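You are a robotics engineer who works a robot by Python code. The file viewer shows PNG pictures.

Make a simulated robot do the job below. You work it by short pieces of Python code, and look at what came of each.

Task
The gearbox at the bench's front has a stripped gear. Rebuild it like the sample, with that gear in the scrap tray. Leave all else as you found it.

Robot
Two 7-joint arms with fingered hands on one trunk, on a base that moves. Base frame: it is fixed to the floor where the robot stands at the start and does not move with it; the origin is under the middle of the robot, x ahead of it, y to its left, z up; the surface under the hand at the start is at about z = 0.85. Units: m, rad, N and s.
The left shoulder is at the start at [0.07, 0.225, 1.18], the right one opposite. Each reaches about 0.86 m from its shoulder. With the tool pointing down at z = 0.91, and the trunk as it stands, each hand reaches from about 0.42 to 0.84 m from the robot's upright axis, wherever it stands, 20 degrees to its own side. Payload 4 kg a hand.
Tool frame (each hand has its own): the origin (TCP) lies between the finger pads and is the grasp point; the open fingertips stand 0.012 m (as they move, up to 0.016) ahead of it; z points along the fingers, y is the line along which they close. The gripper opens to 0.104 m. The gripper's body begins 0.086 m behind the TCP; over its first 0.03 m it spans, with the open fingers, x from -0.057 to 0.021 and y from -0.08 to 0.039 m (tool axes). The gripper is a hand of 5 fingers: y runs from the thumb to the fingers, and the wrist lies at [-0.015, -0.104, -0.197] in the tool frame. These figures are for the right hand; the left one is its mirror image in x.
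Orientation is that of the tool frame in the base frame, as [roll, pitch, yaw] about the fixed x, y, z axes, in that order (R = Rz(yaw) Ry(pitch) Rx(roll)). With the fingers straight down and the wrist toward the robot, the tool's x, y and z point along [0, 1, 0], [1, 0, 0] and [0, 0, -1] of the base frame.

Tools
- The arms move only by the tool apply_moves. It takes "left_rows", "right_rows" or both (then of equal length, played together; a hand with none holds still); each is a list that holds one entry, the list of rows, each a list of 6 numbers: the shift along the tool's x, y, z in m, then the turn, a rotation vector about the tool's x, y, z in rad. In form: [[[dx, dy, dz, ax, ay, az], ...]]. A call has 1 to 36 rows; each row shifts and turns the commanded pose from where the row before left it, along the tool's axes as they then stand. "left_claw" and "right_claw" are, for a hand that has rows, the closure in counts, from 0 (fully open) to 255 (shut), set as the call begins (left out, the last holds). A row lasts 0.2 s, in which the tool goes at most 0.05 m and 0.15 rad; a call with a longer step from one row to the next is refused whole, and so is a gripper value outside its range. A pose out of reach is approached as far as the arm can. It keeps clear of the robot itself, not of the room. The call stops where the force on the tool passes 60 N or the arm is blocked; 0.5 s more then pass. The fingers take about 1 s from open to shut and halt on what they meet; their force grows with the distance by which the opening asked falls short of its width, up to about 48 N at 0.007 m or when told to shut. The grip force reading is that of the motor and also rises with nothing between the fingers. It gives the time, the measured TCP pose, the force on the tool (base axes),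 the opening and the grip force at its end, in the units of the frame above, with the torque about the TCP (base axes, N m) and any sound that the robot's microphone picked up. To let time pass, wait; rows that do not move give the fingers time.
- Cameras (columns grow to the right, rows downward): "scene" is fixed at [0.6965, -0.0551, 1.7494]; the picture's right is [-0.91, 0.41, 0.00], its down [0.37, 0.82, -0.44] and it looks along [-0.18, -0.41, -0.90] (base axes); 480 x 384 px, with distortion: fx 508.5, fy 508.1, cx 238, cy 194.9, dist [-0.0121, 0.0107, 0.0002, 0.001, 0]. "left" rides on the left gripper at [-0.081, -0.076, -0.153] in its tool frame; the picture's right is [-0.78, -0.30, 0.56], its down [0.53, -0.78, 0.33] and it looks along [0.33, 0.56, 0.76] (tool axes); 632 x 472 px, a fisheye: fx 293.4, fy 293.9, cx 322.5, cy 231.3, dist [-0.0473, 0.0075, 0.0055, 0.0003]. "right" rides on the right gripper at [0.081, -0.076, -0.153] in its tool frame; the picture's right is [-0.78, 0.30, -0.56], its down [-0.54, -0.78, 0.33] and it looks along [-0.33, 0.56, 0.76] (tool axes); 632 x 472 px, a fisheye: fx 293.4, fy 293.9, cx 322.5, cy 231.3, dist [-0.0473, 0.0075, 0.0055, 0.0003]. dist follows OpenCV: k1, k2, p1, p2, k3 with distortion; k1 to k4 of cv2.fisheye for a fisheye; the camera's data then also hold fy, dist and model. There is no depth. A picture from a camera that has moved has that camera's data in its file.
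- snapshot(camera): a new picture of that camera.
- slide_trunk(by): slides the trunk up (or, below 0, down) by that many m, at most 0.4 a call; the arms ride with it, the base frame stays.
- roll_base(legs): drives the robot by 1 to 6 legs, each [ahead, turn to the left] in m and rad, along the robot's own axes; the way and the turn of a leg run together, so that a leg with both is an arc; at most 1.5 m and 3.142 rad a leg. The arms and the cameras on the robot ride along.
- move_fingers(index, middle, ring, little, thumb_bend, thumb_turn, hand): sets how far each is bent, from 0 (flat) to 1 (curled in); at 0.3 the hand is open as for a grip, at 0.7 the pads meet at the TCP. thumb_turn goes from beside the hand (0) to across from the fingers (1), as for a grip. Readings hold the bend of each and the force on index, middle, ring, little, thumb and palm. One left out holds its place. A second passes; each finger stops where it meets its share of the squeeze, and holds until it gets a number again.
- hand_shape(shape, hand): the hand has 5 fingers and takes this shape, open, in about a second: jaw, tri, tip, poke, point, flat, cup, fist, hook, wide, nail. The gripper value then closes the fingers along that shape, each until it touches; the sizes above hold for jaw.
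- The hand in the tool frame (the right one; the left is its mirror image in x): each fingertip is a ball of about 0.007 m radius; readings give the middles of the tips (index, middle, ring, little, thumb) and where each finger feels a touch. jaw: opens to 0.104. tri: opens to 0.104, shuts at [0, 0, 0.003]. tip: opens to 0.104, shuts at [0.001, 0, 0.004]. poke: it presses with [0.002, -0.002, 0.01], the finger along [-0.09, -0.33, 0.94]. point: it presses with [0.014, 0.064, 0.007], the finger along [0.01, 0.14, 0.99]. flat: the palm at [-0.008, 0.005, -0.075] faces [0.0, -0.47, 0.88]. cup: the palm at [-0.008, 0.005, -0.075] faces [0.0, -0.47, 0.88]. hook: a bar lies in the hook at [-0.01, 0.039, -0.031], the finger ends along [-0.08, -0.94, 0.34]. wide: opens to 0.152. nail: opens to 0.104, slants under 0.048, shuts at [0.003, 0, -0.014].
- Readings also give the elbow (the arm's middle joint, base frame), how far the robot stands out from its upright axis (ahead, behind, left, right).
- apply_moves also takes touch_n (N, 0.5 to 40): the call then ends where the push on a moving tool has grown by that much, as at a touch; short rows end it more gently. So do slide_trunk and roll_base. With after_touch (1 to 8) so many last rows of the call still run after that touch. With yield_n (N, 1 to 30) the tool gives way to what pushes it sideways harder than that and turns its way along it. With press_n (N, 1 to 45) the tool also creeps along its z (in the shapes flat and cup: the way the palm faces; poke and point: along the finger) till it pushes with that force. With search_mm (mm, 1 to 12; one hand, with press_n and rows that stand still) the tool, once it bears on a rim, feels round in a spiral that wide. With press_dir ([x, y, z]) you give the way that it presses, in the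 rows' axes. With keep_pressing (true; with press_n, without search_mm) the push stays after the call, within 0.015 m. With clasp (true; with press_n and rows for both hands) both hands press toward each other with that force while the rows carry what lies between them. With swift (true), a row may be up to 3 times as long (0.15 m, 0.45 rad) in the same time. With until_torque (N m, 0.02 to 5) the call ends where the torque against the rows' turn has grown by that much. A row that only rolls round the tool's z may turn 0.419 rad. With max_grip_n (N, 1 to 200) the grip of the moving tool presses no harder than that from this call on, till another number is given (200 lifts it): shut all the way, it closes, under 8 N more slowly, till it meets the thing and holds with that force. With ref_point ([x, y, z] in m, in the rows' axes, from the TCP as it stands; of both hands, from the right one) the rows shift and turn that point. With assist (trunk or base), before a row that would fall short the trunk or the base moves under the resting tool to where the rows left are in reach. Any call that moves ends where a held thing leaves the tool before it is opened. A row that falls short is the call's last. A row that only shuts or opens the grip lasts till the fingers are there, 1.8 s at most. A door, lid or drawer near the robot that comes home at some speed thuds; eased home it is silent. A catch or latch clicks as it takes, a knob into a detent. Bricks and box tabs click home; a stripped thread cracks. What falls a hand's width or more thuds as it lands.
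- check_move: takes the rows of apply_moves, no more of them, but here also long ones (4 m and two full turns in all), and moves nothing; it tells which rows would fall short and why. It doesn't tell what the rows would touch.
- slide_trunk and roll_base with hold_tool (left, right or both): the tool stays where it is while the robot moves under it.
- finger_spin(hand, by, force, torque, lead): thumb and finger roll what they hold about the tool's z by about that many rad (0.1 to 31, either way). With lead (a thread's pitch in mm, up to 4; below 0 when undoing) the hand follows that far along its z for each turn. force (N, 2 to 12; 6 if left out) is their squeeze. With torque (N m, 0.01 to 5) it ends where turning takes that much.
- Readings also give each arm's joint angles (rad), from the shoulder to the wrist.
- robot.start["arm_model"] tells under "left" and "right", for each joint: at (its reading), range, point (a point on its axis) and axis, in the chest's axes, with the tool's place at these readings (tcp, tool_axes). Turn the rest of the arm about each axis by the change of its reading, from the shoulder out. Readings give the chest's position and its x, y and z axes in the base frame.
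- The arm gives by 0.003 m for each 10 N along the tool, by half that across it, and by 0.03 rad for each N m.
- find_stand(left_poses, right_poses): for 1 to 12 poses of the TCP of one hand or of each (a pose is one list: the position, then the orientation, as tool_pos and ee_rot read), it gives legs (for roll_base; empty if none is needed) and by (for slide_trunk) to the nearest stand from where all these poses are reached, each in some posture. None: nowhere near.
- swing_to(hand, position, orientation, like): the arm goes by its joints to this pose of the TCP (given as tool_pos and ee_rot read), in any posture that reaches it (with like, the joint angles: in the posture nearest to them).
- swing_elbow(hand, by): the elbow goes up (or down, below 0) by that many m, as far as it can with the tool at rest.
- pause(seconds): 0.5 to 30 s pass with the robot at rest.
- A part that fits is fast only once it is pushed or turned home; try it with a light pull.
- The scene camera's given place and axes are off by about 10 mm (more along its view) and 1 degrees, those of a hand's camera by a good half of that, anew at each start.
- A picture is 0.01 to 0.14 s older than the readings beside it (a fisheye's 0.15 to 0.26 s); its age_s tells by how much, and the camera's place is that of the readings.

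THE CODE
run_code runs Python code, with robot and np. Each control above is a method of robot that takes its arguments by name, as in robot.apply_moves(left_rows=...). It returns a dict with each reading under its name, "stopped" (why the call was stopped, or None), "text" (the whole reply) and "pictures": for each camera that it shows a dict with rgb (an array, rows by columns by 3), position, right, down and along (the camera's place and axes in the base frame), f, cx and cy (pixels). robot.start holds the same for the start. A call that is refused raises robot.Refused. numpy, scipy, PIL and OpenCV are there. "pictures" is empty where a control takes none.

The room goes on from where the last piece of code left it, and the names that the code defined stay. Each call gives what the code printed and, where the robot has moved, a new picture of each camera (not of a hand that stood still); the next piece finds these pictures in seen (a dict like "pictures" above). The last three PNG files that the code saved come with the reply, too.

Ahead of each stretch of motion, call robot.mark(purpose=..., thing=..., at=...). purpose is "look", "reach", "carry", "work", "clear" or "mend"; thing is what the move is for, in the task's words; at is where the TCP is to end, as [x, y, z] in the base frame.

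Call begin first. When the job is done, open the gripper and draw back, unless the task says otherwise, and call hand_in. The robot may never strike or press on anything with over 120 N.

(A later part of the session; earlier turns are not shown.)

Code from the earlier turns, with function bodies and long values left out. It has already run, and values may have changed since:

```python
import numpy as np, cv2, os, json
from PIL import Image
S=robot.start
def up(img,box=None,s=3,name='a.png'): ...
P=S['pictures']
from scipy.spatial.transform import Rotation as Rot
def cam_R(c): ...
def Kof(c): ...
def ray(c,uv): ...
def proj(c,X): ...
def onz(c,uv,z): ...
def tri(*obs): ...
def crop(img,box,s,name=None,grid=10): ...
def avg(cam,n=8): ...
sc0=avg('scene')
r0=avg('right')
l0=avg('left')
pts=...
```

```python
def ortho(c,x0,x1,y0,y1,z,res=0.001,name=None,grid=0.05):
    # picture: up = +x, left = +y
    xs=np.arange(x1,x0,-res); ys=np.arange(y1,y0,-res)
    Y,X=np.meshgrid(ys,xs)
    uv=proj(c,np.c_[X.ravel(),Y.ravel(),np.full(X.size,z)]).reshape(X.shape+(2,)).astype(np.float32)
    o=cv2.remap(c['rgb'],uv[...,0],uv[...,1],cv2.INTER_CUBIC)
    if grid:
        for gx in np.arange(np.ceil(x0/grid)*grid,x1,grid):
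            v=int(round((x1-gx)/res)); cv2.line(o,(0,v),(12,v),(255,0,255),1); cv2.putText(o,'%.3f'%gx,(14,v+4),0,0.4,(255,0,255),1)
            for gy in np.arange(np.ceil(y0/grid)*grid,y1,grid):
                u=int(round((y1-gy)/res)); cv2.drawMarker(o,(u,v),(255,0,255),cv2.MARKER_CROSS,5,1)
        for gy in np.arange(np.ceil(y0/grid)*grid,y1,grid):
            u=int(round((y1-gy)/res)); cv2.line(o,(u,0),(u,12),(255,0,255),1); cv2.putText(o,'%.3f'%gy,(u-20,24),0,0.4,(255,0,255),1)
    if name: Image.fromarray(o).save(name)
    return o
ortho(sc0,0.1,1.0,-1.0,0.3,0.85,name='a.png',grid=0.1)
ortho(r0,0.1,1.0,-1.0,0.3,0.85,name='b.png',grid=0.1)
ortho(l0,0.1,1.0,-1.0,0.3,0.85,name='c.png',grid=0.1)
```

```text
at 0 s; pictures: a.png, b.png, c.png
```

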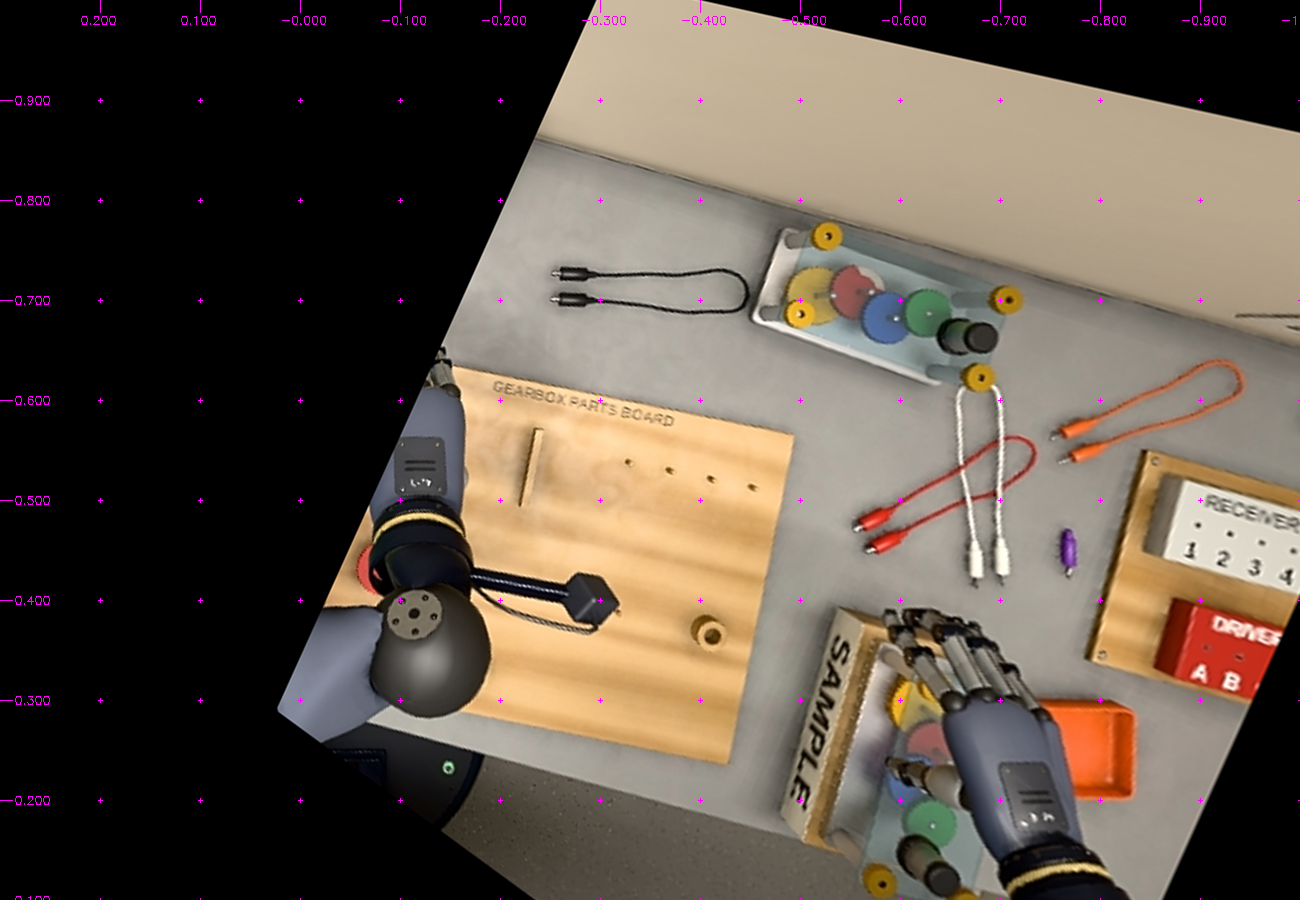

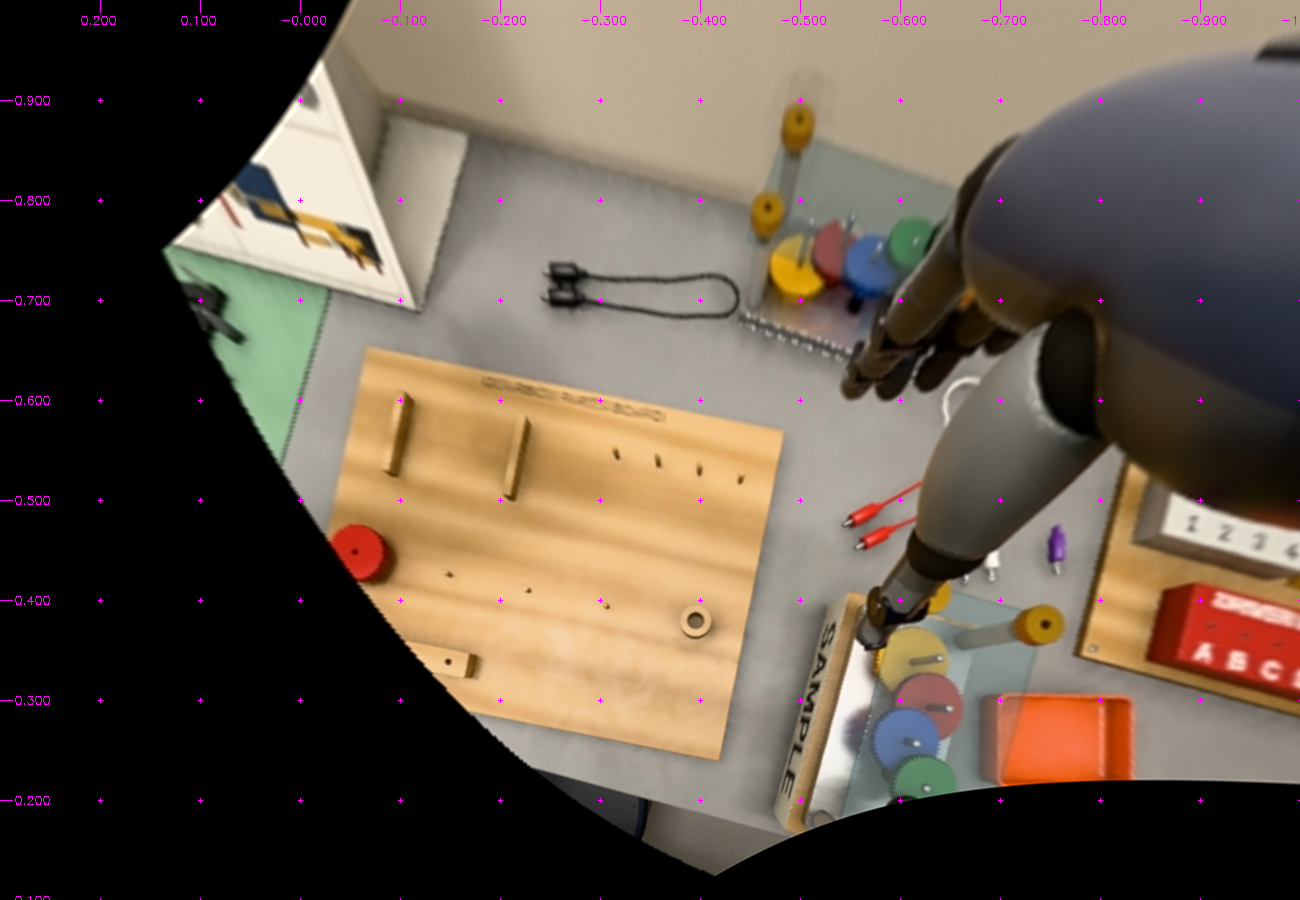

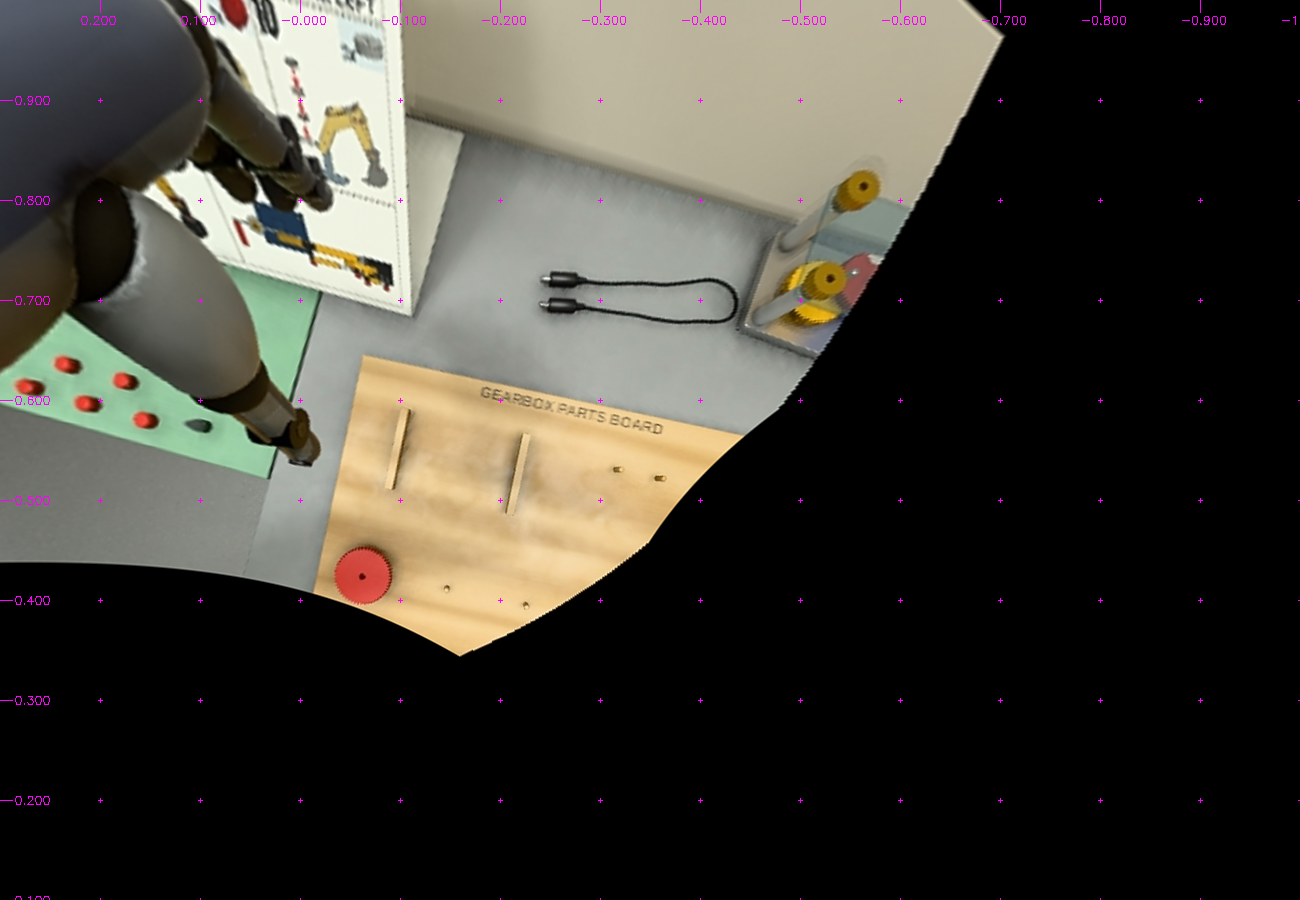

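```python
print('wall junction',onz(sc0,[(104,380),(97,240),(93,120),(89,10)],0.85))
print('bench edge',onz(sc0,[(392,150),(440,285),(452,325),(358,52)],0.85))
print('room wall floor',onz(sc0,[(400,59),(478,47)],0.0))
for z in (0.15,0.25,0.35): print('base rim',z,onz(sc0,[(436,264),(458,266),(479,274)],z))
print('nuts',onz(sc0,[(108.7,132),(148,129.3),(106,215),(148.5,211.5)],0.93))
def Rdown(yaw,tilt=0.0):
    # yaw: direction of tool y in the base plane; tilt>0 leans the hand back (toward -y tool)
    y=np.array([np.cos(yaw),np.sin(yaw),0]); z=np.array([0,0,-1.]); x=np.cross(y,z)
    R=np.c_[x,y,z]
    return R@Rot.from_rotvec([-tilt,0,0]).as_matrix()
def rpy(R): return Rot.from_matrix(R).as_euler('xyz')
def pose(p,R): return [float(v) for v in list(p)+list(rpy(R))]
print(Rdown(0),Rdown(0,0.1))
d=np.radians
poses=[pose((0.757,-0.48,0.925),Rdown(d(-14))),pose((0.69,-0.655,0.925),Rdown(d(-14))),pose((0.69,-0.655,1.02),Rdown(d(-14))),pose((0.757,-0.48,1.02),Rdown(d(-14))),
pose((0.425,-0.065,0.87),Rdown(d(10))),pose((0.37,-0.40,0.88),Rdown(d(-14))),pose((0.545,-0.157,0.87),Rdown(d(-10))),pose((0.25,-0.76,0.9),Rdown(d(-50)))]
r=robot.find_stand(right_poses=poses); print(r['text'])
```

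```text
wall junction [[ 0.8601 -0.2388  0.85  ]
 [ 0.7954 -0.4851  0.85  ]
 [ 0.7213 -0.7525  0.85  ]
 [ 0.6356 -1.0662  0.85  ]]
bench edge [[ 0.1799 -0.4257  0.85  ]
 [ 0.2536 -0.1445  0.85  ]
 [ 0.2756 -0.0753  0.85  ]
 [ 0.1103 -0.6832  0.85  ]]
room wall floor [[-0.5932 -1.1652  0.    ]
 [-0.9512 -1.0805  0.    ]]
base rim 0.15 [[-0.1198 -0.279   0.15  ]
 [-0.1818 -0.2434  0.15  ]
 [-0.2283 -0.1924  0.15  ]]
base rim 0.25 [[-0.0687 -0.265   0.25  ]
 [-0.1269 -0.2316  0.25  ]
 [-0.1705 -0.1839  0.25  ]]
base rim 0.35 [[-0.0177 -0.251   0.35  ]
 [-0.072  -0.2199  0.35  ]
 [-0.1127 -0.1753  0.35  ]]
nuts [[ 0.6998 -0.6512  0.93  ]
 [ 0.6288 -0.6258  0.93  ]
 [ 0.7579 -0.4858  0.93  ]
 [ 0.6871 -0.4613  0.93  ]]
[[ 0.  1.  0.]
 [ 1.  0.  0.]
 [ 0.  0. -1.]] [[ 0.      0.995   0.0998]
 [ 1.      0.      0.    ]
 [ 0.      0.0998 -0.995 ]]
legs: [[0.0, -0.785], [0.1061, 0.0], [0.0, 1.047]]
by: 0.1
at 0 s; pictures: scene
```

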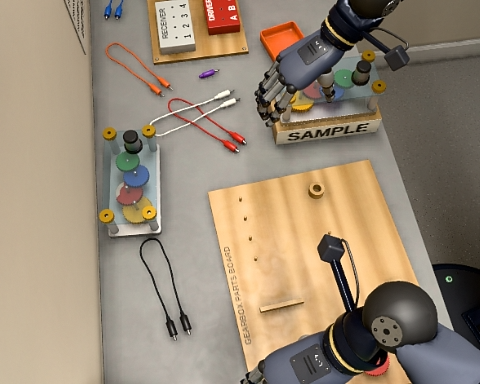

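```python
crop(sc0['rgb'],(40,0,130,80),10,'a.png')
crop(r0['rgb'],(490,180,632,290),8,'b.png')
crop(l0['rgb'],(370,30,632,472),3,'c.png',20)
```

```text
at 0 s; pictures: a.png, b.png, c.png
```

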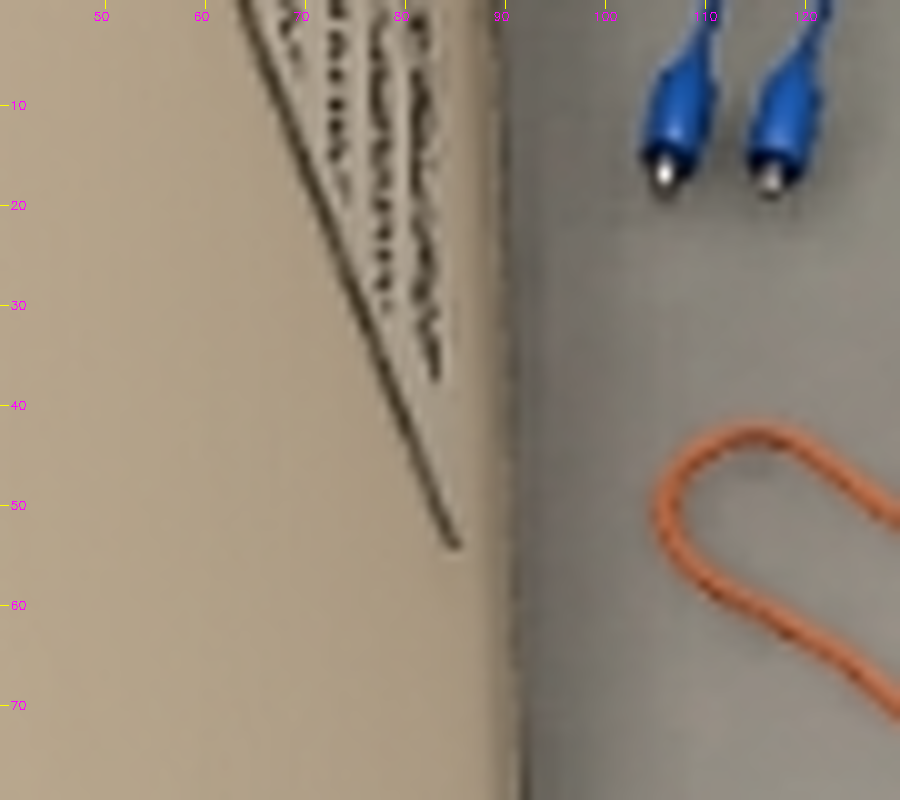

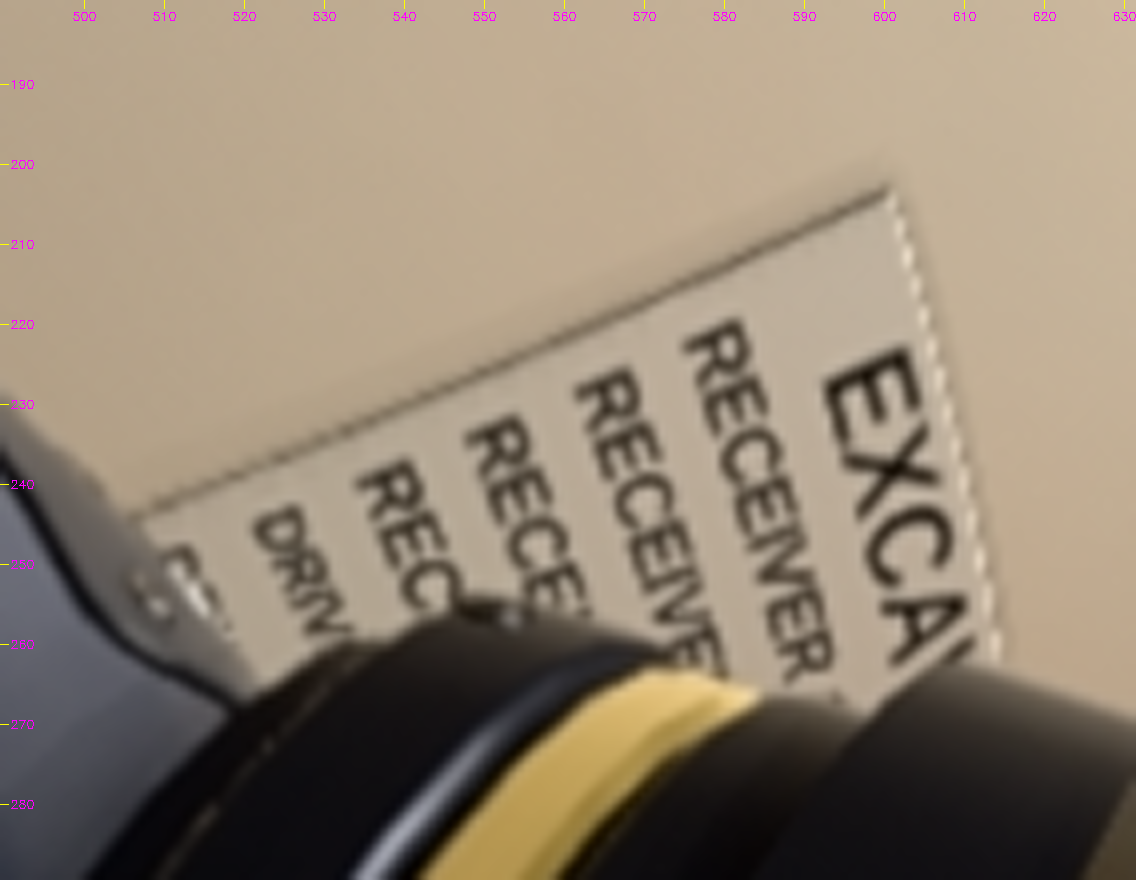

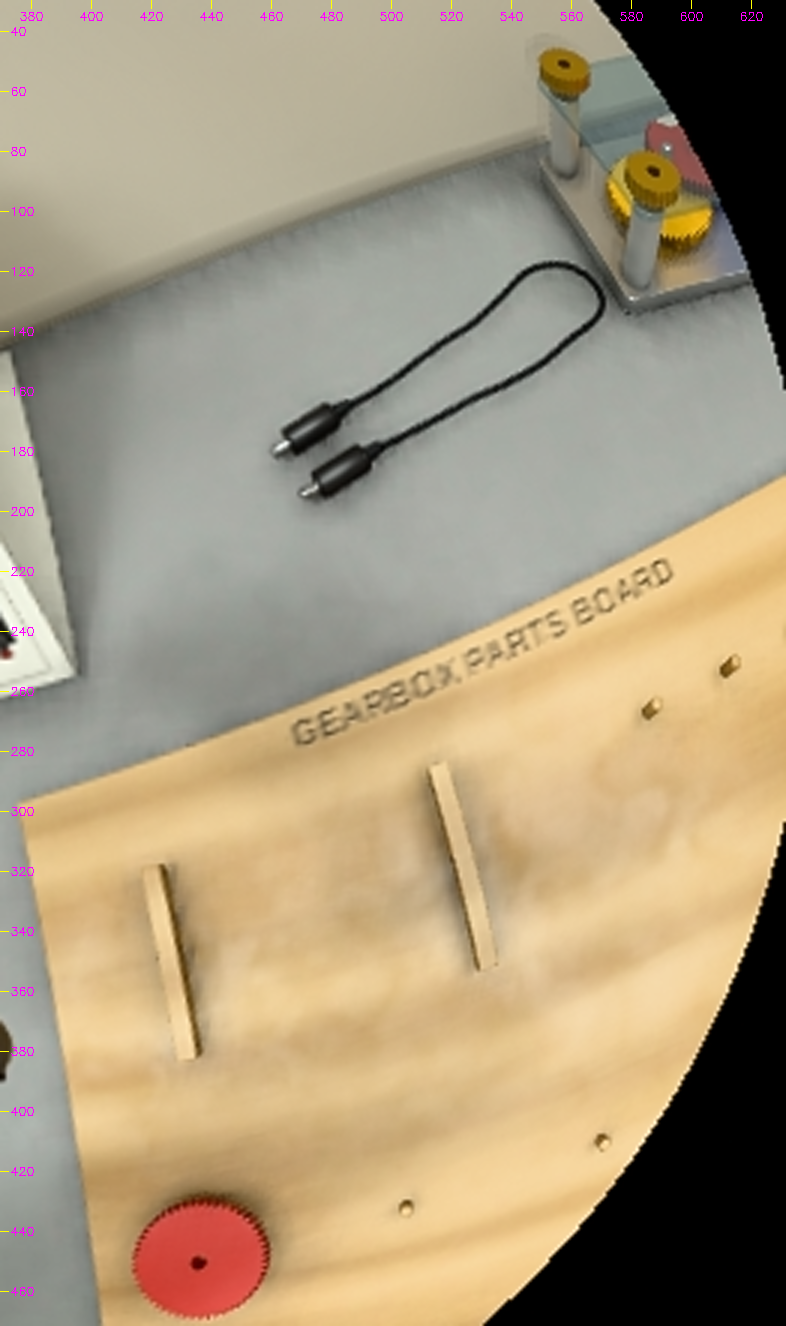

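```python
def montage(items,name,half=10,s=12,cols=5):
    tiles=[]
    for lab,c,uv in items:
        n=2*half*s
        M=np.array([[1/s,0,uv[0]-half+0.5/s],[0,1/s,uv[1]-half+0.5/s]])
        t=cv2.warpAffine(c['rgb'],M,(n,n),flags=cv2.INTER_CUBIC|cv2.WARP_INVERSE_MAP)
        for k in range(-half+1,half):
            L=8 if k%5==0 else 3
            u=n//2+k*s
            cv2.line(t,(u,n-1),(u,n-1-L),(255,0,255),1); cv2.line(t,(0,u),(L,u),(255,0,255),1)
        cv2.drawMarker(t,(n//2,n//2),(0,255,255),cv2.MARKER_CROSS,9,1)
        cv2.putText(t,'%s %.1f,%.1f'%(lab,uv[0],uv[1]),(4,13),0,0.45,(255,0,255),1)
        cv2.rectangle(t,(0,0),(n-1,n-1),(0,0,0),1)
        tiles.append(t)
    while len(tiles)%cols: tiles.append(np.zeros_like(tiles[0]))
    Image.fromarray(np.vstack([np.hstack(tiles[i:i+cols]) for i in range(0,len(tiles),cols)])).save(name)
V={'sc0':('scene',sc0),'r0':('right',r0),'l0':('left',l0)}
OBS={'sc0':{'nC':(106,215),'nD':(148.5,211.5),'sY':(134,201.5),'sR':(126,186.5),'sB':(134.5,172),'sG':(127,160),'bTR':(207.3,192),'bBR':(368.7,158.8),'ring':(316.3,187.7),'r1a':(260,307.5),'r1b':(302.5,300.3),'plug1':(175,338.5),'plug2':(189.3,333),'snut':(0,0)},
'r0':{'nC':(346.7,111.5),'nD':(324.5,122.5),'sY':(339.3,139.2),'sR':(355,150.5),'sB':(361.8,167),'sG':(375,176),'bTR':(289.3,207),'bBR':(145,396),'bTL':(128,49.5),'ring':(174.7,284.3),'r1a':(161,108),'r1b':(119.5,133),'spare':(36,113),'g1':(58.7,151),'g2':(86.5,190),'plug1':(219,74.5),'plug2':(211,79.5)},
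'l0':{'nC':(557.5,51),'nD':(587.3,87),'sY':(592,79),'bTL':(376.5,297),'r1a':(515.5,284),'r1b':(532,352.5),'spare':(436,450.5),'g1':(505,432),'g2':(570.7,410),'plug1':(461,180.5),'plug2':(470,194)}}
del OBS['sc0']['snut']
for i,v in enumerate(OBS):
    montage([(k,V[v][1],uv) for k,uv in OBS[v].items()],'abc'[i]+'.png')
```

```text
at 0 s; pictures: a.png, b.png, c.png
```

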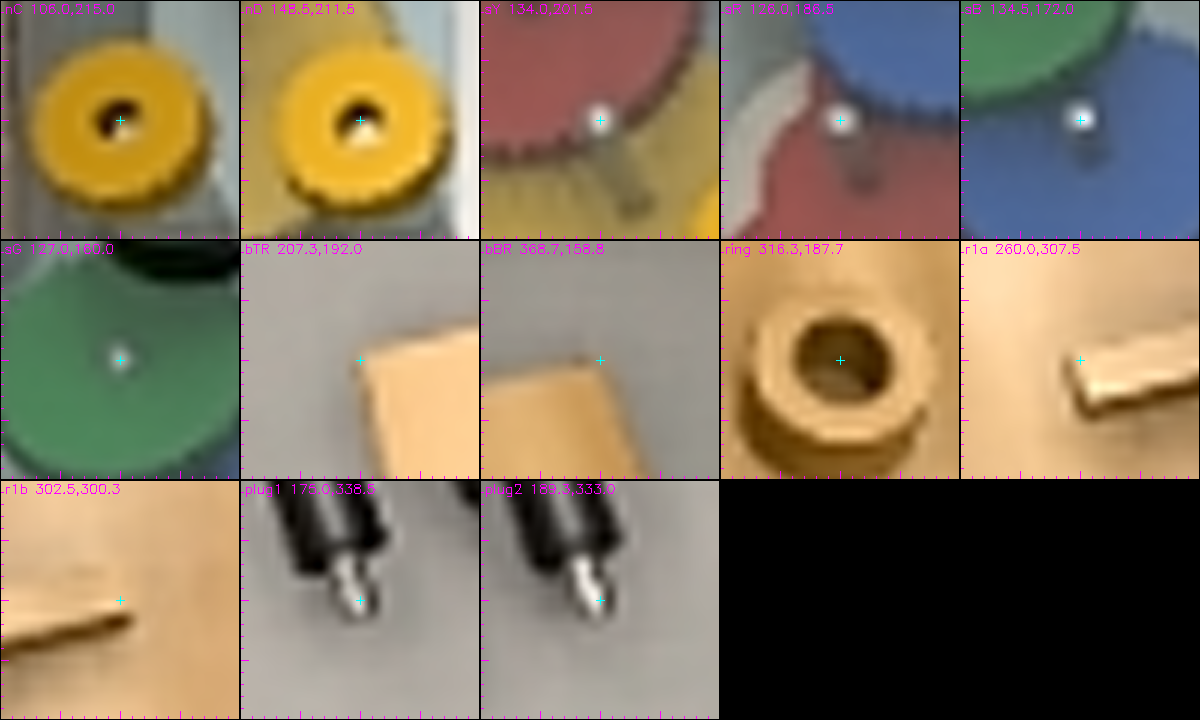

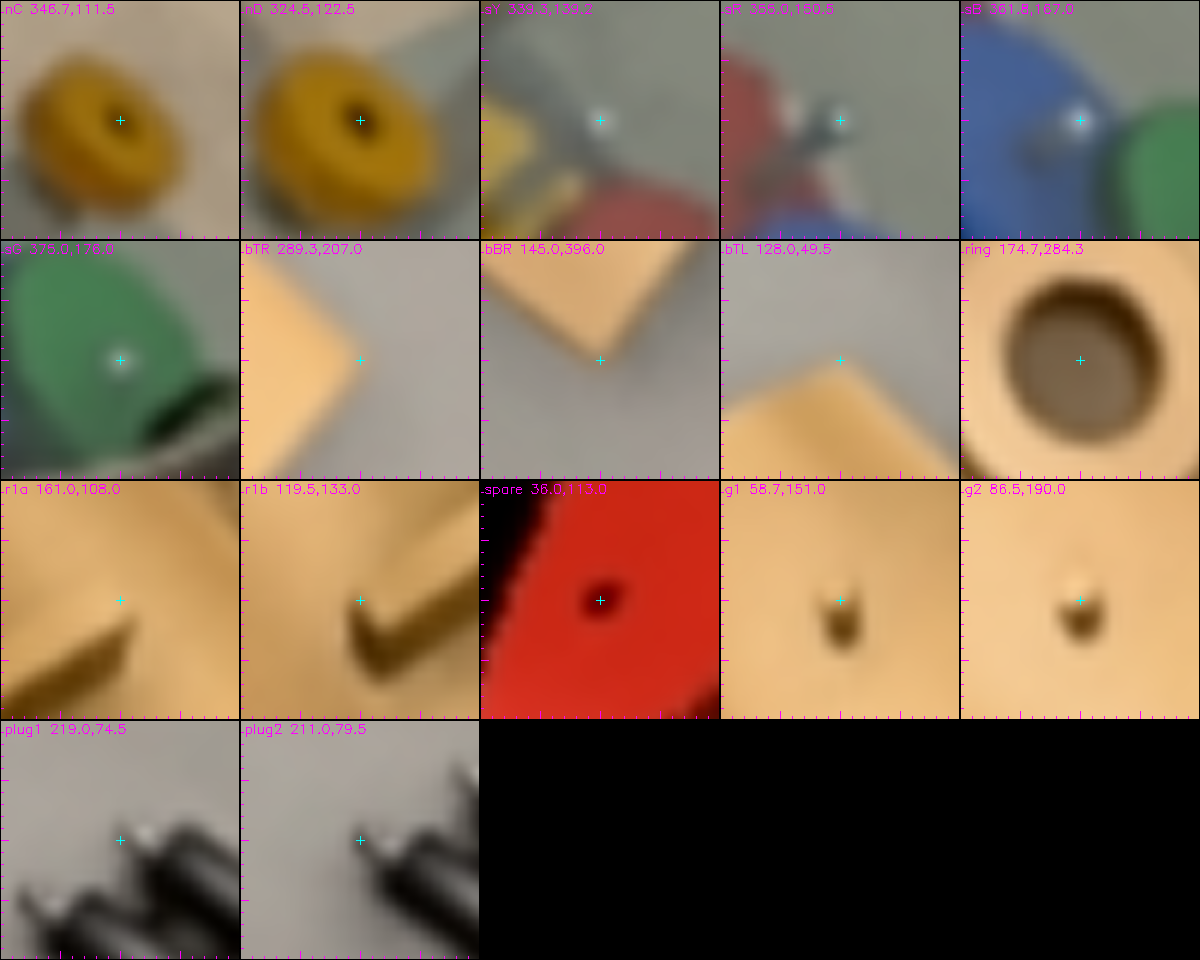

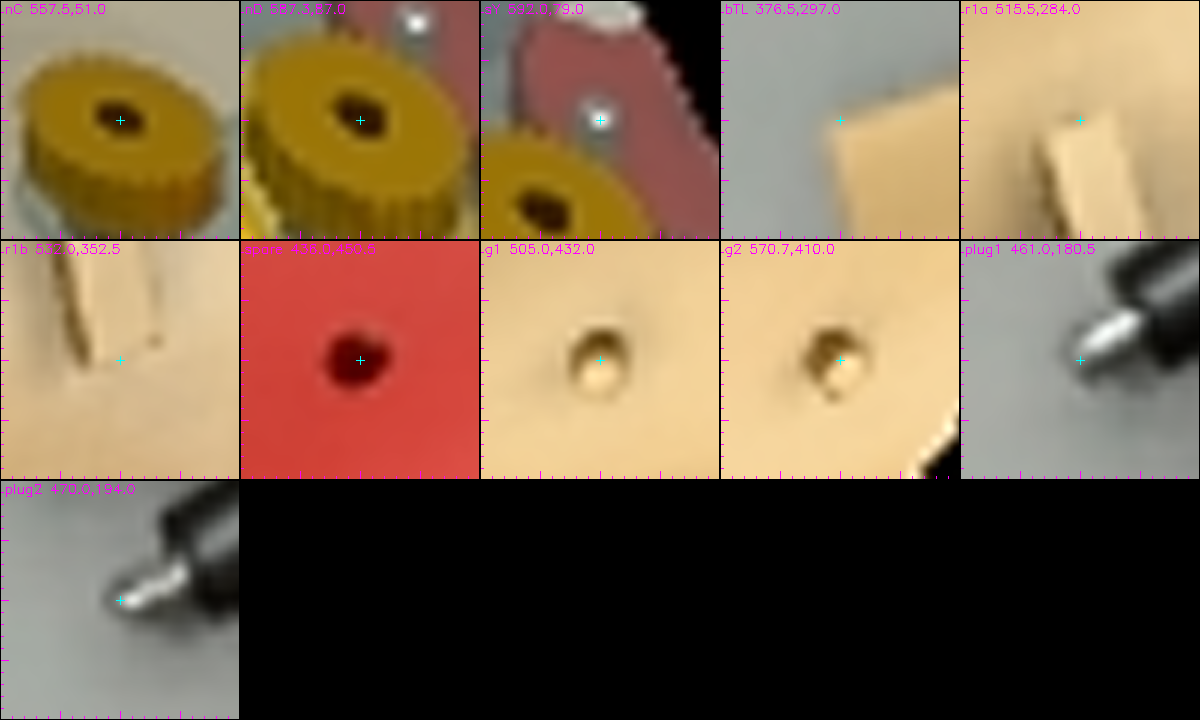

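```python
from scipy.optimize import least_squares
OBS['sc0'].update({'ring':(316.6,187.7),'r1a':(259.3,309),'r1b':(302.7,300.3),'plug1':(175,339.3),'plug2':(189.2,334),'sB':(134.5,171.8),'sG':(127,159.8),'sR':(126.1,186.4),'nC':(106,214.9),'nD':(148.5,211.6)})
OBS['r0'].update({'ring':(175,284.3),'r1a':(161,108.3),'g1':(58.6,150),'g2':(86.4,189),'bTL':(128.3,49.2),'bBR':(145,396.5)})
OBS['l0'].update({'nC':(557.5,50.8),'nD':(587.3,86.6),'sY':(592,78.8),'bTL':(375.5,297.2),'r1a':(515.4,283.9),'r1b':(532.2,352.3),'spare':(435.7,450.5),'g1':(505,433.2),'g2':(571.2,411.2),'plug1':(460.7,180.7),'plug2':(469.2,194.3)})
CAL={'scene':np.zeros(6),'right':np.zeros(6),'left':np.zeros(6)}
def corr(c,k,dv=None):
    x=CAL[k] if isinstance(k,str) else k
    Rb=cam_R(c).T
    U,_,Vt=np.linalg.svd(Rb); Rb=U@Vt
    o=dict(c); p=np.array(c['position'])+Rb@x[:3]; R2=Rb@Rot.from_rotvec(x[3:]).as_matrix()
    if dv is not None:
        p=p+dv[:3]; R2=Rot.from_rotvec(dv[3:]).as_matrix()@R2
    o['position']=p; o['right'],o['down'],o['along']=R2.T
    return o
PT={}; DV={}
EXTRA=[]   # functions of (points, cal) -> residuals
def BA(verbose=True,sp=0.0004,sr=0.0012):
    cnt={}
    for v in OBS:
        for k in OBS[v]: cnt.setdefault(k,[]).append(v)
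    names=[k for k in cnt if len(cnt[k])>=2]
    X0=[tri(*[(corr(V[v][1],V[v][0]),OBS[v][k]) for v in cnt[k]])[0] for k in names]
    cams=list(CAL); hv=[v for v in OBS if V[v][0]!='scene']
    x0=np.r_[np.concatenate([CAL[c] for c in cams]),np.zeros(6*len(hv)),np.ravel(X0)]
    idx={k:i for i,k in enumerate(names)}
    def unpack(x):
        cal={c:x[6*i:6*i+6] for i,c in enumerate(cams)}
        dv={v:x[18+6*i:24+6*i] for i,v in enumerate(hv)}
        return cal,dv,x[18+6*len(hv):].reshape(-1,3)
    def res(x,det=False):
        cal,dv,X=unpack(x); r=[];D={}
        for v in OBS:
            ks=[k for k in OBS[v] if k in idx]
            if not ks: continue
            c=corr(V[v][1],cal[V[v][0]],dv.get(v))
            e=np.atleast_2d(proj(c,X[[idx[k] for k in ks]]))-np.array([OBS[v][k] for k in ks])
            r.append(e.ravel()/0.35); D[v]={k:np.round(ee,1).tolist() for k,ee in zip(ks,e) if np.linalg.norm(ee)>0.7}
        r.append(cal['scene']/np.r_[0.007,0.007,0.012,[0.012]*3])
        for c in ('right','left'): r.append(cal[c]/np.r_[[0.004]*3,[0.007]*3])
        for v in hv: r.append(dv[v]/np.r_[[sp]*3,[sr]*3])
        Pd={k:X[i] for k,i in idx.items()}
        for f in EXTRA: r.append(np.atleast_1d(f(Pd,cal)))
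        return D if det else np.concatenate(r)
    s=least_squares(res,x0,x_scale=0.001,loss='soft_l1',f_scale=2.0)
    cal,dv,X=unpack(s.x)
    CAL.update({c:cal[c].copy() for c in cal}); DV.update(dv); PT.update({k:X[i].copy() for k,i in idx.items()})
    cov=np.linalg.inv(s.jac.T@s.jac); sd=np.sqrt(np.diag(cov)); cs,_,Xs=unpack(sd)
    if verbose:
        print('cost',s.cost,'n',len(s.fun)-len(s.x))
        for c in cams: print(c,CAL[c],'sd',cs[c])
        for k,i in idx.items(): print(k,X[i],np.round(Xs[i]*1000,1))
        print({v:d for v,d in res(s.x,True).items() if d})
def CV(v): return corr(V[v][1],V[v][0],DV.get(v))
def same_z(keys,sd=0.0003):
    def f(P,cal):
        z=np.array([P[k][2] for k in keys if k in P]); return (z-z.mean())/sd
    return f
EXTRA[:]=[same_z(['bTR','bBR','bTL']),same_z(['nA','nB','nC','nD']),same_z(['sY','sR','sB','sG'])]
BA()
s_,r_=CV('sc0'),CV('r0')
a=ray(s_,(85,54.3)); b=ray(r_,(600.7,203))
t=np.linalg.solve(np.c_[a[:2],-b[:2]],(r_['position']-s_['position'])[:2])
pw=s_['position']+a*t[0]; print('poster',pw,r_['position']+b*t[1])
zb=PT['bTR'][2]-0.002
J=onz(s_,[(104,380),(97,240),(93,120),(89,10)],zb); print(J)
u=(J[0]-J[-1]); u/=np.linalg.norm(u); nw=np.array([u[1],-u[0],0]); print(nw,np.degrees(np.arctan2(nw[1],nw[0])),J@nw,pw@nw,PT['nC']@nw)
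print('front',onz(s_,[(392,150),(440,285),(452,325),(358,52)],zb)@nw)
print('junction right cam',onz(r_,[(240,42),(280,77),(300,98)],zb)@nw,'left',onz(CV('l0'),[(400,135),(470,104),(540,79)],zb)@nw)
```

```text
cost 14.192204362799096 n 40
scene [ 0.0036 -0.0005  0.0042 -0.0052  0.0027 -0.0032] sd [0.0049 0.0051 0.0088 0.0054 0.0049 0.0049]
right [-0.0022  0.0009 -0.0058  0.0017  0.0088  0.0013] sd [0.0033 0.0037 0.0035 0.0049 0.0049 0.0044]
left [ 0.0017 -0.0062  0.0035 -0.004   0.0066 -0.0088] sd [0.0032 0.0035 0.0036 0.0051 0.0056 0.0052]
nC [ 0.7524 -0.4757  0.9344] [5.7 4.5 5.6]
nD [ 0.6825 -0.4509  0.9344] [4.9 4.1 5.5]
sY [ 0.6992 -0.4914  0.9139] [5.2 4.5 5.8]
sR [ 0.7027 -0.5262  0.9139] [5.3 4.9 5.8]
sB [ 0.6786 -0.5488  0.9139] [5.1 5.1 5.8]
sG [ 0.6831 -0.579   0.9139] [5.2 5.4 5.8]
bTR [ 0.5627 -0.481   0.8601] [4.2 4.4 6.4]
bBR [ 0.2382 -0.4164  0.8602] [4.8 3.9 6.4]
ring [ 0.3721 -0.394   0.8806] [3.7 3.6 6.1]
r1a [ 0.5698 -0.2302  0.8702] [4.  3.5 6.1]
r1b [ 0.4941 -0.2135  0.8723] [3.7 3.5 6. ]
plug1 [ 0.7219 -0.2447  0.8565] [5.4 3.7 6.5]
plug2 [ 0.6971 -0.2429  0.8582] [5.1 3.6 6.5]
bTL [ 0.6457 -0.0731  0.8603] [4.8 4.8 6.4]
spare [ 0.4369 -0.0788  0.8778] [3.7 4.4 5.9]
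g1 [ 0.4217 -0.1552  0.8682] [3.6 3.8 6. ]
g2 [ 0.4056 -0.2312  0.8677] [3.6 3.4 6. ]
{}
poster [ 0.6813 -0.8715  0.902 ] [ 0.6813 -0.8715  1.2533]
[[ 0.8526 -0.2309  0.8581]
 [ 0.7891 -0.4731  0.8581]
 [ 0.7166 -0.7351  0.8581]
 [ 0.6331 -1.0413  0.8581]]
[ 0.9652 -0.2615  0.    ] -15.158081045890315 [0.8833 0.8854 0.8839 0.8833] 0.8854821192794752 0.8506446158075919
front [0.2852 0.2816 0.2844 0.2865]
junction right cam [0.8776 0.8841 0.8811] left [0.8739 0.8805 0.8823]
at 0 s; pictures: none, as the robot has not moved
```

```python
AM=S['arm_model']
def fk(q,side='right',full=False):
    m=AM[side]; R=np.eye(3); p=np.zeros(3); ax=[];pt=[]
    for i in range(7):
        a=np.array(m['axis'][i]); a=a/np.linalg.norm(a); o=np.array(m['point'][i])
        ax.append(R@a); pt.append(R@o+p)
        Ri=Rot.from_rotvec(a*(q[i]-m['at'][i])).as_matrix()
        p=p+R@(o-Ri@o); R=R@Ri
    T=R@np.array(m['tcp'])+p; Rt=R@np.array(m['tool_axes']).T
    if full: return T,Rt,np.array(ax),np.array(pt)
    return T,Rt
def ik(p,R,q0,side='right',it=80):
    rg=np.array(AM[side]['range']); q=np.array(q0,float); mid=rg.mean(1); w=(rg[:,1]-rg[:,0])/2
    for _ in range(it):
        T,Rt,ax,pt=fk(q,side,True)
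        e=np.r_[p-T,0.3*Rot.from_matrix(R@Rt.T).as_rotvec()]
        J=np.r_[np.cross(ax,T-pt).T,0.3*ax.T]
        Jp=J.T@np.linalg.inv(J@J.T+1e-4*np.eye(6))
        dq=Jp@e+(np.eye(7)-Jp@J)@(-0.15*((q-mid)/w)**3)
        dq*=min(1,0.3/np.abs(dq).max())
        q=np.clip(q+dq,rg[:,0]+0.01,rg[:,1]-0.01)
    T,Rt=fk(q,side)
    return q,np.linalg.norm(p-T),np.min(np.minimum(q-rg[:,0],rg[:,1]-q))
WA=np.arctan2(nw[1],nw[0]); tw=np.array([nw[1],-nw[0],0])
def test(bx,by,h,cz,L):
    Rz=Rot.from_euler('z',h).as_matrix(); out=[]
    for nm,p,yaw in L:
        q,e,mg=ik(Rz.T@(np.array(p)-[bx,by,cz]),Rz.T@Rdown(yaw),S['right_joint angles'],it=40)
        out.append('%s e%.0f m%.2f el%.2f'%(nm,e*1000,mg,q[3]))
    return ' | '.join(out)
L=[('C',(0.752,-0.476,0.93),WA),('A',(0.695,-0.645,0.93),WA),('Aup',(0.695,-0.645,1.0),WA),('spare',(0.437,-0.079,0.875),d(20)),('g2',(0.405,-0.23,0.875),d(10)),('ring',(0.372,-0.394,0.9),WA),('rail',(0.545,-0.16,0.875),d(-11.5)),('tray',(0.25,-0.75,0.9),d(-60))]
for (n_,t_,h) in [(0,0,d(0)),(0,0,d(25)),(0.0,0.12,d(20)),(0.0,0.18,d(25)),(0.092,0.053,d(15)),(0.08,0.12,d(10)),(0.12,0.12,d(0))]:
    b=n_*nw+t_*tw
    print(n_,t_,round(np.degrees(h)),b[:2],test(b[0],b[1],h,1.18,L))
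```

```text
0 0 0 [ 0. -0.] C e0 m0.51 el0.55 | A e24 m0.01 el0.05 | Aup e23 m0.31 el0.34 | spare e0 m0.25 el2.26 | g2 e0 m0.08 el2.43 | ring e0 m0.10 el2.42 | rail e0 m0.41 el1.95 | tray e0 m0.50 el1.65
0 0 25 [ 0. -0.] C e0 m1.04 el1.07 | A e0 m0.44 el0.47 | Aup e0 m0.47 el0.50 | spare e29 m0.01 el2.50 | g2 e66 m0.01 el2.50 | ring e0 m0.04 el2.47 | rail e0 m0.23 el2.29 | tray e0 m0.03 el1.48
0.0 0.12 20 [-0.0314 -0.1158] C e0 m0.82 el1.13 | A e0 m0.94 el0.98 | Aup e0 m0.82 el1.00 | spare e0 m0.26 el2.26 | g2 e19 m0.01 el2.50 | ring e78 m0.01 el2.50 | rail e0 m0.26 el2.01 | tray e0 m0.07 el2.00
0.0 0.18 25 [-0.0471 -0.1737] C e0 m0.78 el1.20 | A e0 m1.10 el1.15 | Aup e0 m0.88 el1.16 | spare e0 m0.32 el2.16 | g2 e3 m0.01 el2.50 | ring e98 m0.01 el2.50 | rail e0 m0.21 el1.93 | tray e11 m0.01 el2.16
0.092 0.053 15 [ 0.0749 -0.0752] C e0 m0.84 el1.54 | A e0 m0.91 el1.31 | Aup e0 m0.87 el1.32 | spare e10 m0.01 el2.50 | g2 e155 m0.01 el2.50 | ring e178 m0.01 el2.50 | rail e0 m0.11 el2.33 | tray e6 m0.01 el1.91
0.08 0.12 10 [ 0.0458 -0.1367] C e0 m0.71 el1.43 | A e0 m0.93 el1.35 | Aup e0 m0.78 el1.36 | spare e0 m0.19 el2.27 | g2 e45 m0.01 el2.50 | ring e172 m0.01 el2.50 | rail e0 m0.10 el2.07 | tray e0 m0.05 el2.18
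0.12 0.12 0 [ 0.0844 -0.1472] C e0 m0.04 el1.46 | A e0 m0.84 el1.43 | Aup e0 m0.35 el1.44 | spare e0 m0.17 el2.20 | g2 e28 m0.01 el2.50 | ring e161 m0.01 el2.50 | rail e172 m0.01 el2.15 | tray e0 m0.17 el2.27
at 0 s; pictures: none, as the robot has not moved
```

```python
def TR(r,side='right'):
    return np.array(r[side+'_tool_pos']),Rot.from_euler('xyz',r[side+'_ee_rot']).as_matrix()
def toolcam(c,p,R):
    o=dict(c); o['position']=R.T@(c['position']-p)
    for k in ('right','down','along'): o[k]=R.T@c[k]
    return o
p,R=TR(S); ct=toolcam(CV('r0'),p,R)
print(ct['position'],ct['along'])
def side_view(ct,x,name,y0=-0.11,y1=0.09,z0=-0.14,z1=0.04,res=0.0002):
    ys=np.arange(y0,y1,res); zs=np.arange(z0,z1,res); Y,Z=np.meshgrid(ys,zs)
    uv=proj(ct,np.c_[np.full(Y.size,x),Y.ravel(),Z.ravel()]).reshape(Y.shape+(2,)).astype(np.float32)
    o=cv2.remap(ct['rgb'],uv[...,0],uv[...,1],cv2.INTER_CUBIC)
    for gy in np.arange(-0.1,0.09,0.01):
        for gz in np.arange(-0.13,0.04,0.01):
            cv2.drawMarker(o,(int((gy-y0)/res),int((gz-z0)/res)),(255,0,255),cv2.MARKER_CROSS,5,1)
        cv2.putText(o,'%d'%round(gy*1000),(int((gy-y0)/res)-10,14),0,0.4,(255,255,0),1)
    for gz in np.arange(-0.13,0.04,0.01): cv2.putText(o,'%d'%round(gz*1000),(2,int((gz-z0)/res)+4),0,0.4,(255,255,0),1)
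    Image.fromarray(o).save(name)
side_view(ct,0.012,'a.png')
o=crop(r0['rgb'],(260,150,480,390),5,None,20)
for t in S['right_fingertips']:
    u=proj(ct,t); cv2.circle(o,(int((u[0]-260+.5)*5),int((u[1]-150+.5)*5)),int(5*0.007*293/np.linalg.norm(t-ct['position'])),(0,255,0),1)
Image.fromarray(o).save('b.png')
```

```text
[ 0.0827 -0.0803 -0.1578] [-0.3409  0.5581  0.7565]
at 0 s; pictures: a.png, b.png
```

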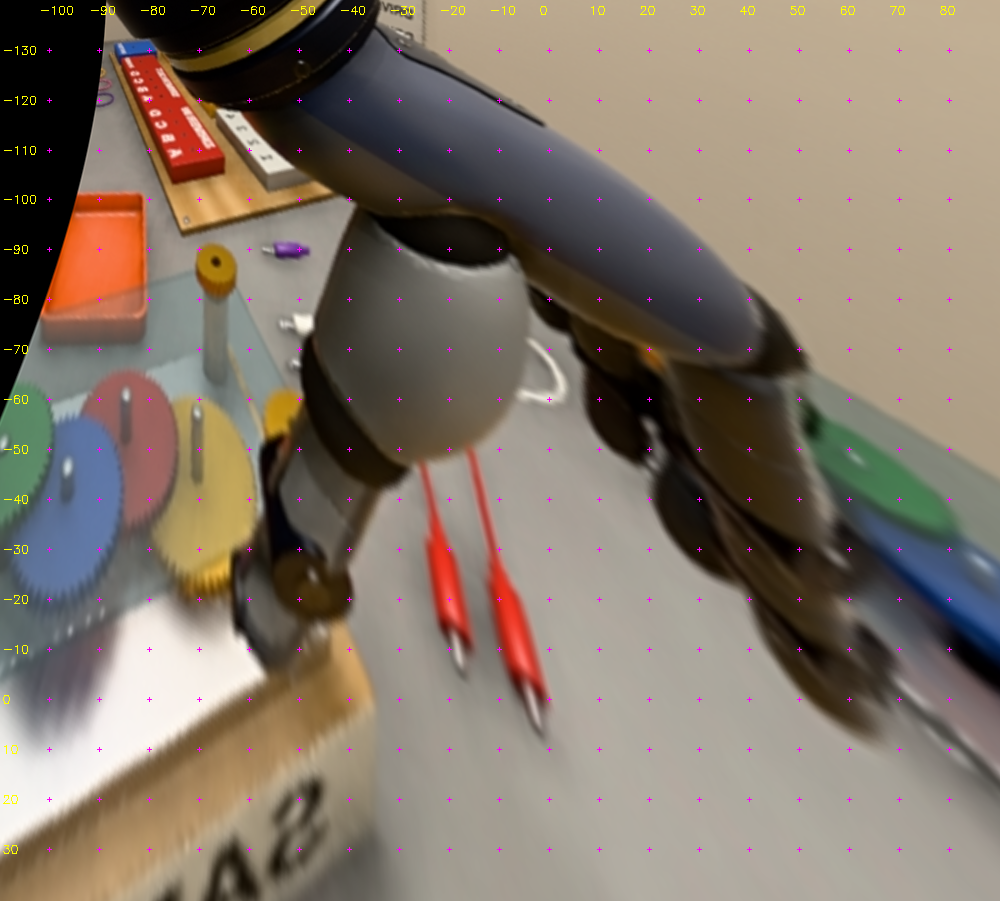

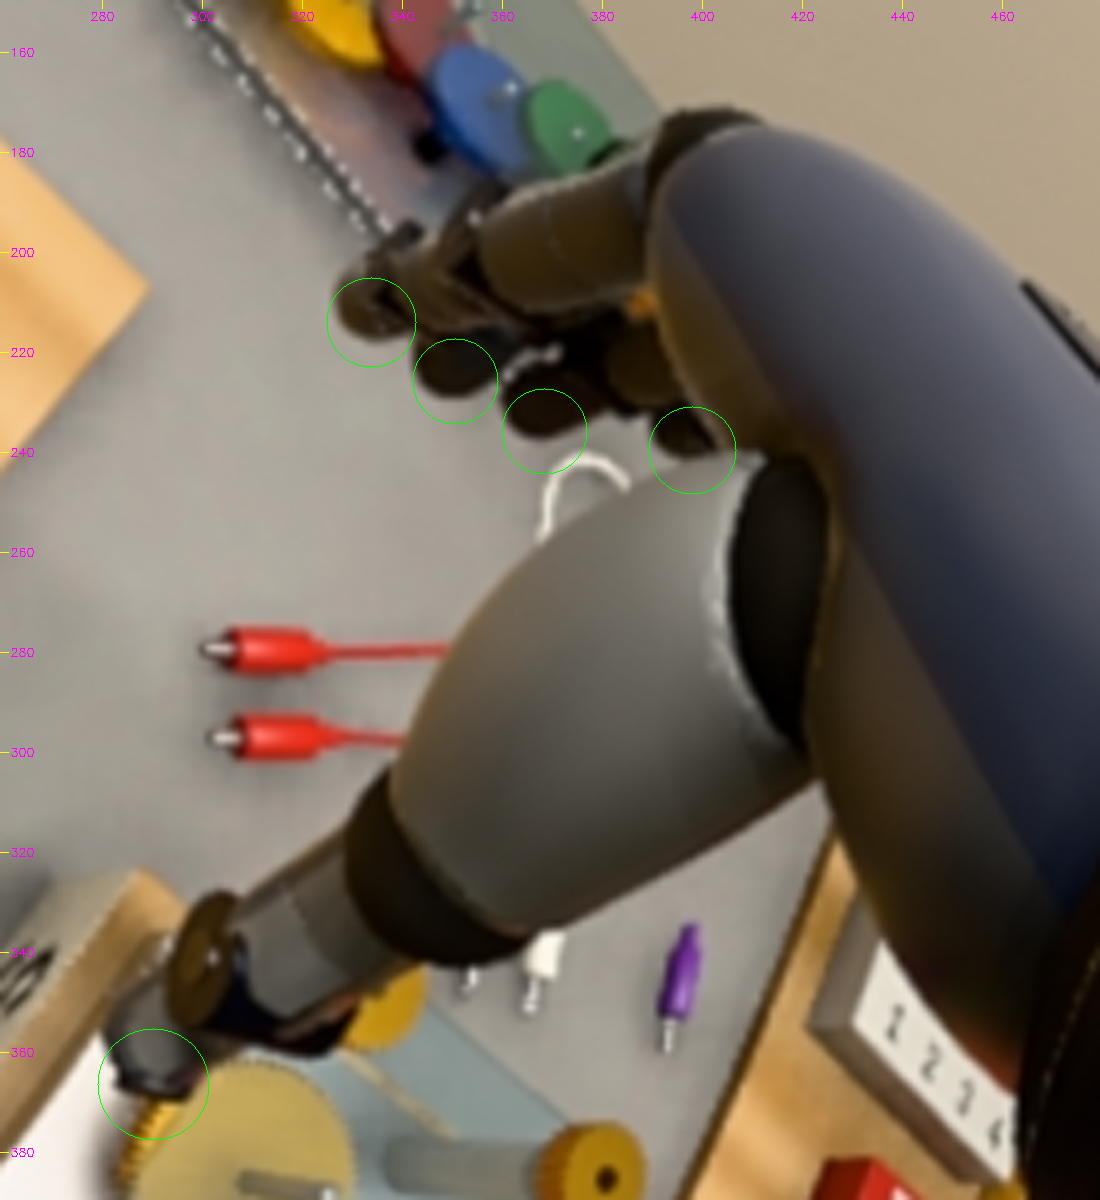

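```python
ctn=toolcam(r0,p,R); print([np.round(proj(ctn,t),1) for t in S['right_fingertips']])
s_=CV('sc0')
N=onz(s_,[(108.7,132.1),(148,129.3),(106,214.9),(148.5,211.6)],PT['nC'][2]); print(N)
G0=N.mean(0); gu=(N[0]+N[1]-N[2]-N[3]); gu/=np.linalg.norm(gu); gv=np.array([-gu[1],gu[0],0]); print(G0,gu,gv,np.degrees(np.arctan2(gv[1],gv[0])))
def loc(X): X=np.atleast_2d(X)-[G0[0],G0[1],0]; return np.round(np.c_[X@gu,X@gv,X[:,2]]*1000,1)
print(loc(N)); print(loc([PT[k] for k in ('sY','sR','sB','sG')]))
def gview(c,z,name=None,res=0.0002,U=0.125,W=0.07,G=None):
    g0,u_,v_=G if G else (G0,gu,gv)
    us=np.arange(-U,U,res); vs=np.arange(W,-W,-res); UU,VV=np.meshgrid(us,vs)
    X=g0+UU.ravel()[:,None]*u_+VV.ravel()[:,None]*v_; X[:,2]=z
    uv=proj(c,X).reshape(UU.shape+(2,)).astype(np.float32)
    o=cv2.remap(c['rgb'],uv[...,0],uv[...,1],cv2.INTER_CUBIC)
    for a in np.arange(-0.12,0.121,0.01):
        for b in np.arange(-0.06,0.061,0.01):
            cv2.drawMarker(o,(int(round((a+U)/res)),int(round((W-b)/res))),(255,0,255),cv2.MARKER_CROSS,3,1)
        cv2.putText(o,'%d'%round(a*1000),(int((a+U)/res)-10,14),0,0.4,(255,0,255),1)
    for b in np.arange(-0.06,0.061,0.01): cv2.putText(o,'%d'%round(b*1000),(2,int((W-b)/res)+4),0,0.4,(255,0,255),1)
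    if name: Image.fromarray(o).save(name)
    return o
gview(s_,0.919,'a.png'); gview(s_,0.866,'b.png'); gview(CV('r0'),0.919,'c.png')
```

```text
[array([333.9, 214.3]), array([351.3, 226.3]), array([369.6, 236.7]), array([399.8, 240.6]), array([287.9, 371.1])]
[[ 0.6955 -0.638   0.9344]
 [ 0.6254 -0.6136  0.9344]
 [ 0.7525 -0.4758  0.9344]
 [ 0.6826 -0.4515  0.9344]]
[ 0.689  -0.5447  0.9344] [-0.3322 -0.9432  0.    ] [ 0.9432 -0.3322  0.    ] -19.402647665311125
[[ 85.9  37.1 934.4]
 [ 86.1 -37.1 934.4]
 [-86.1  37.  934.4]
 [-85.8 -37.  934.4]]
[[-53.6  -8.  913.9]
 [-22.    6.8 913.9]
 [  7.3  -8.4 913.9]
 [ 34.3   5.9 913.9]]
at 0 s; pictures: a.png, b.png, c.png
```

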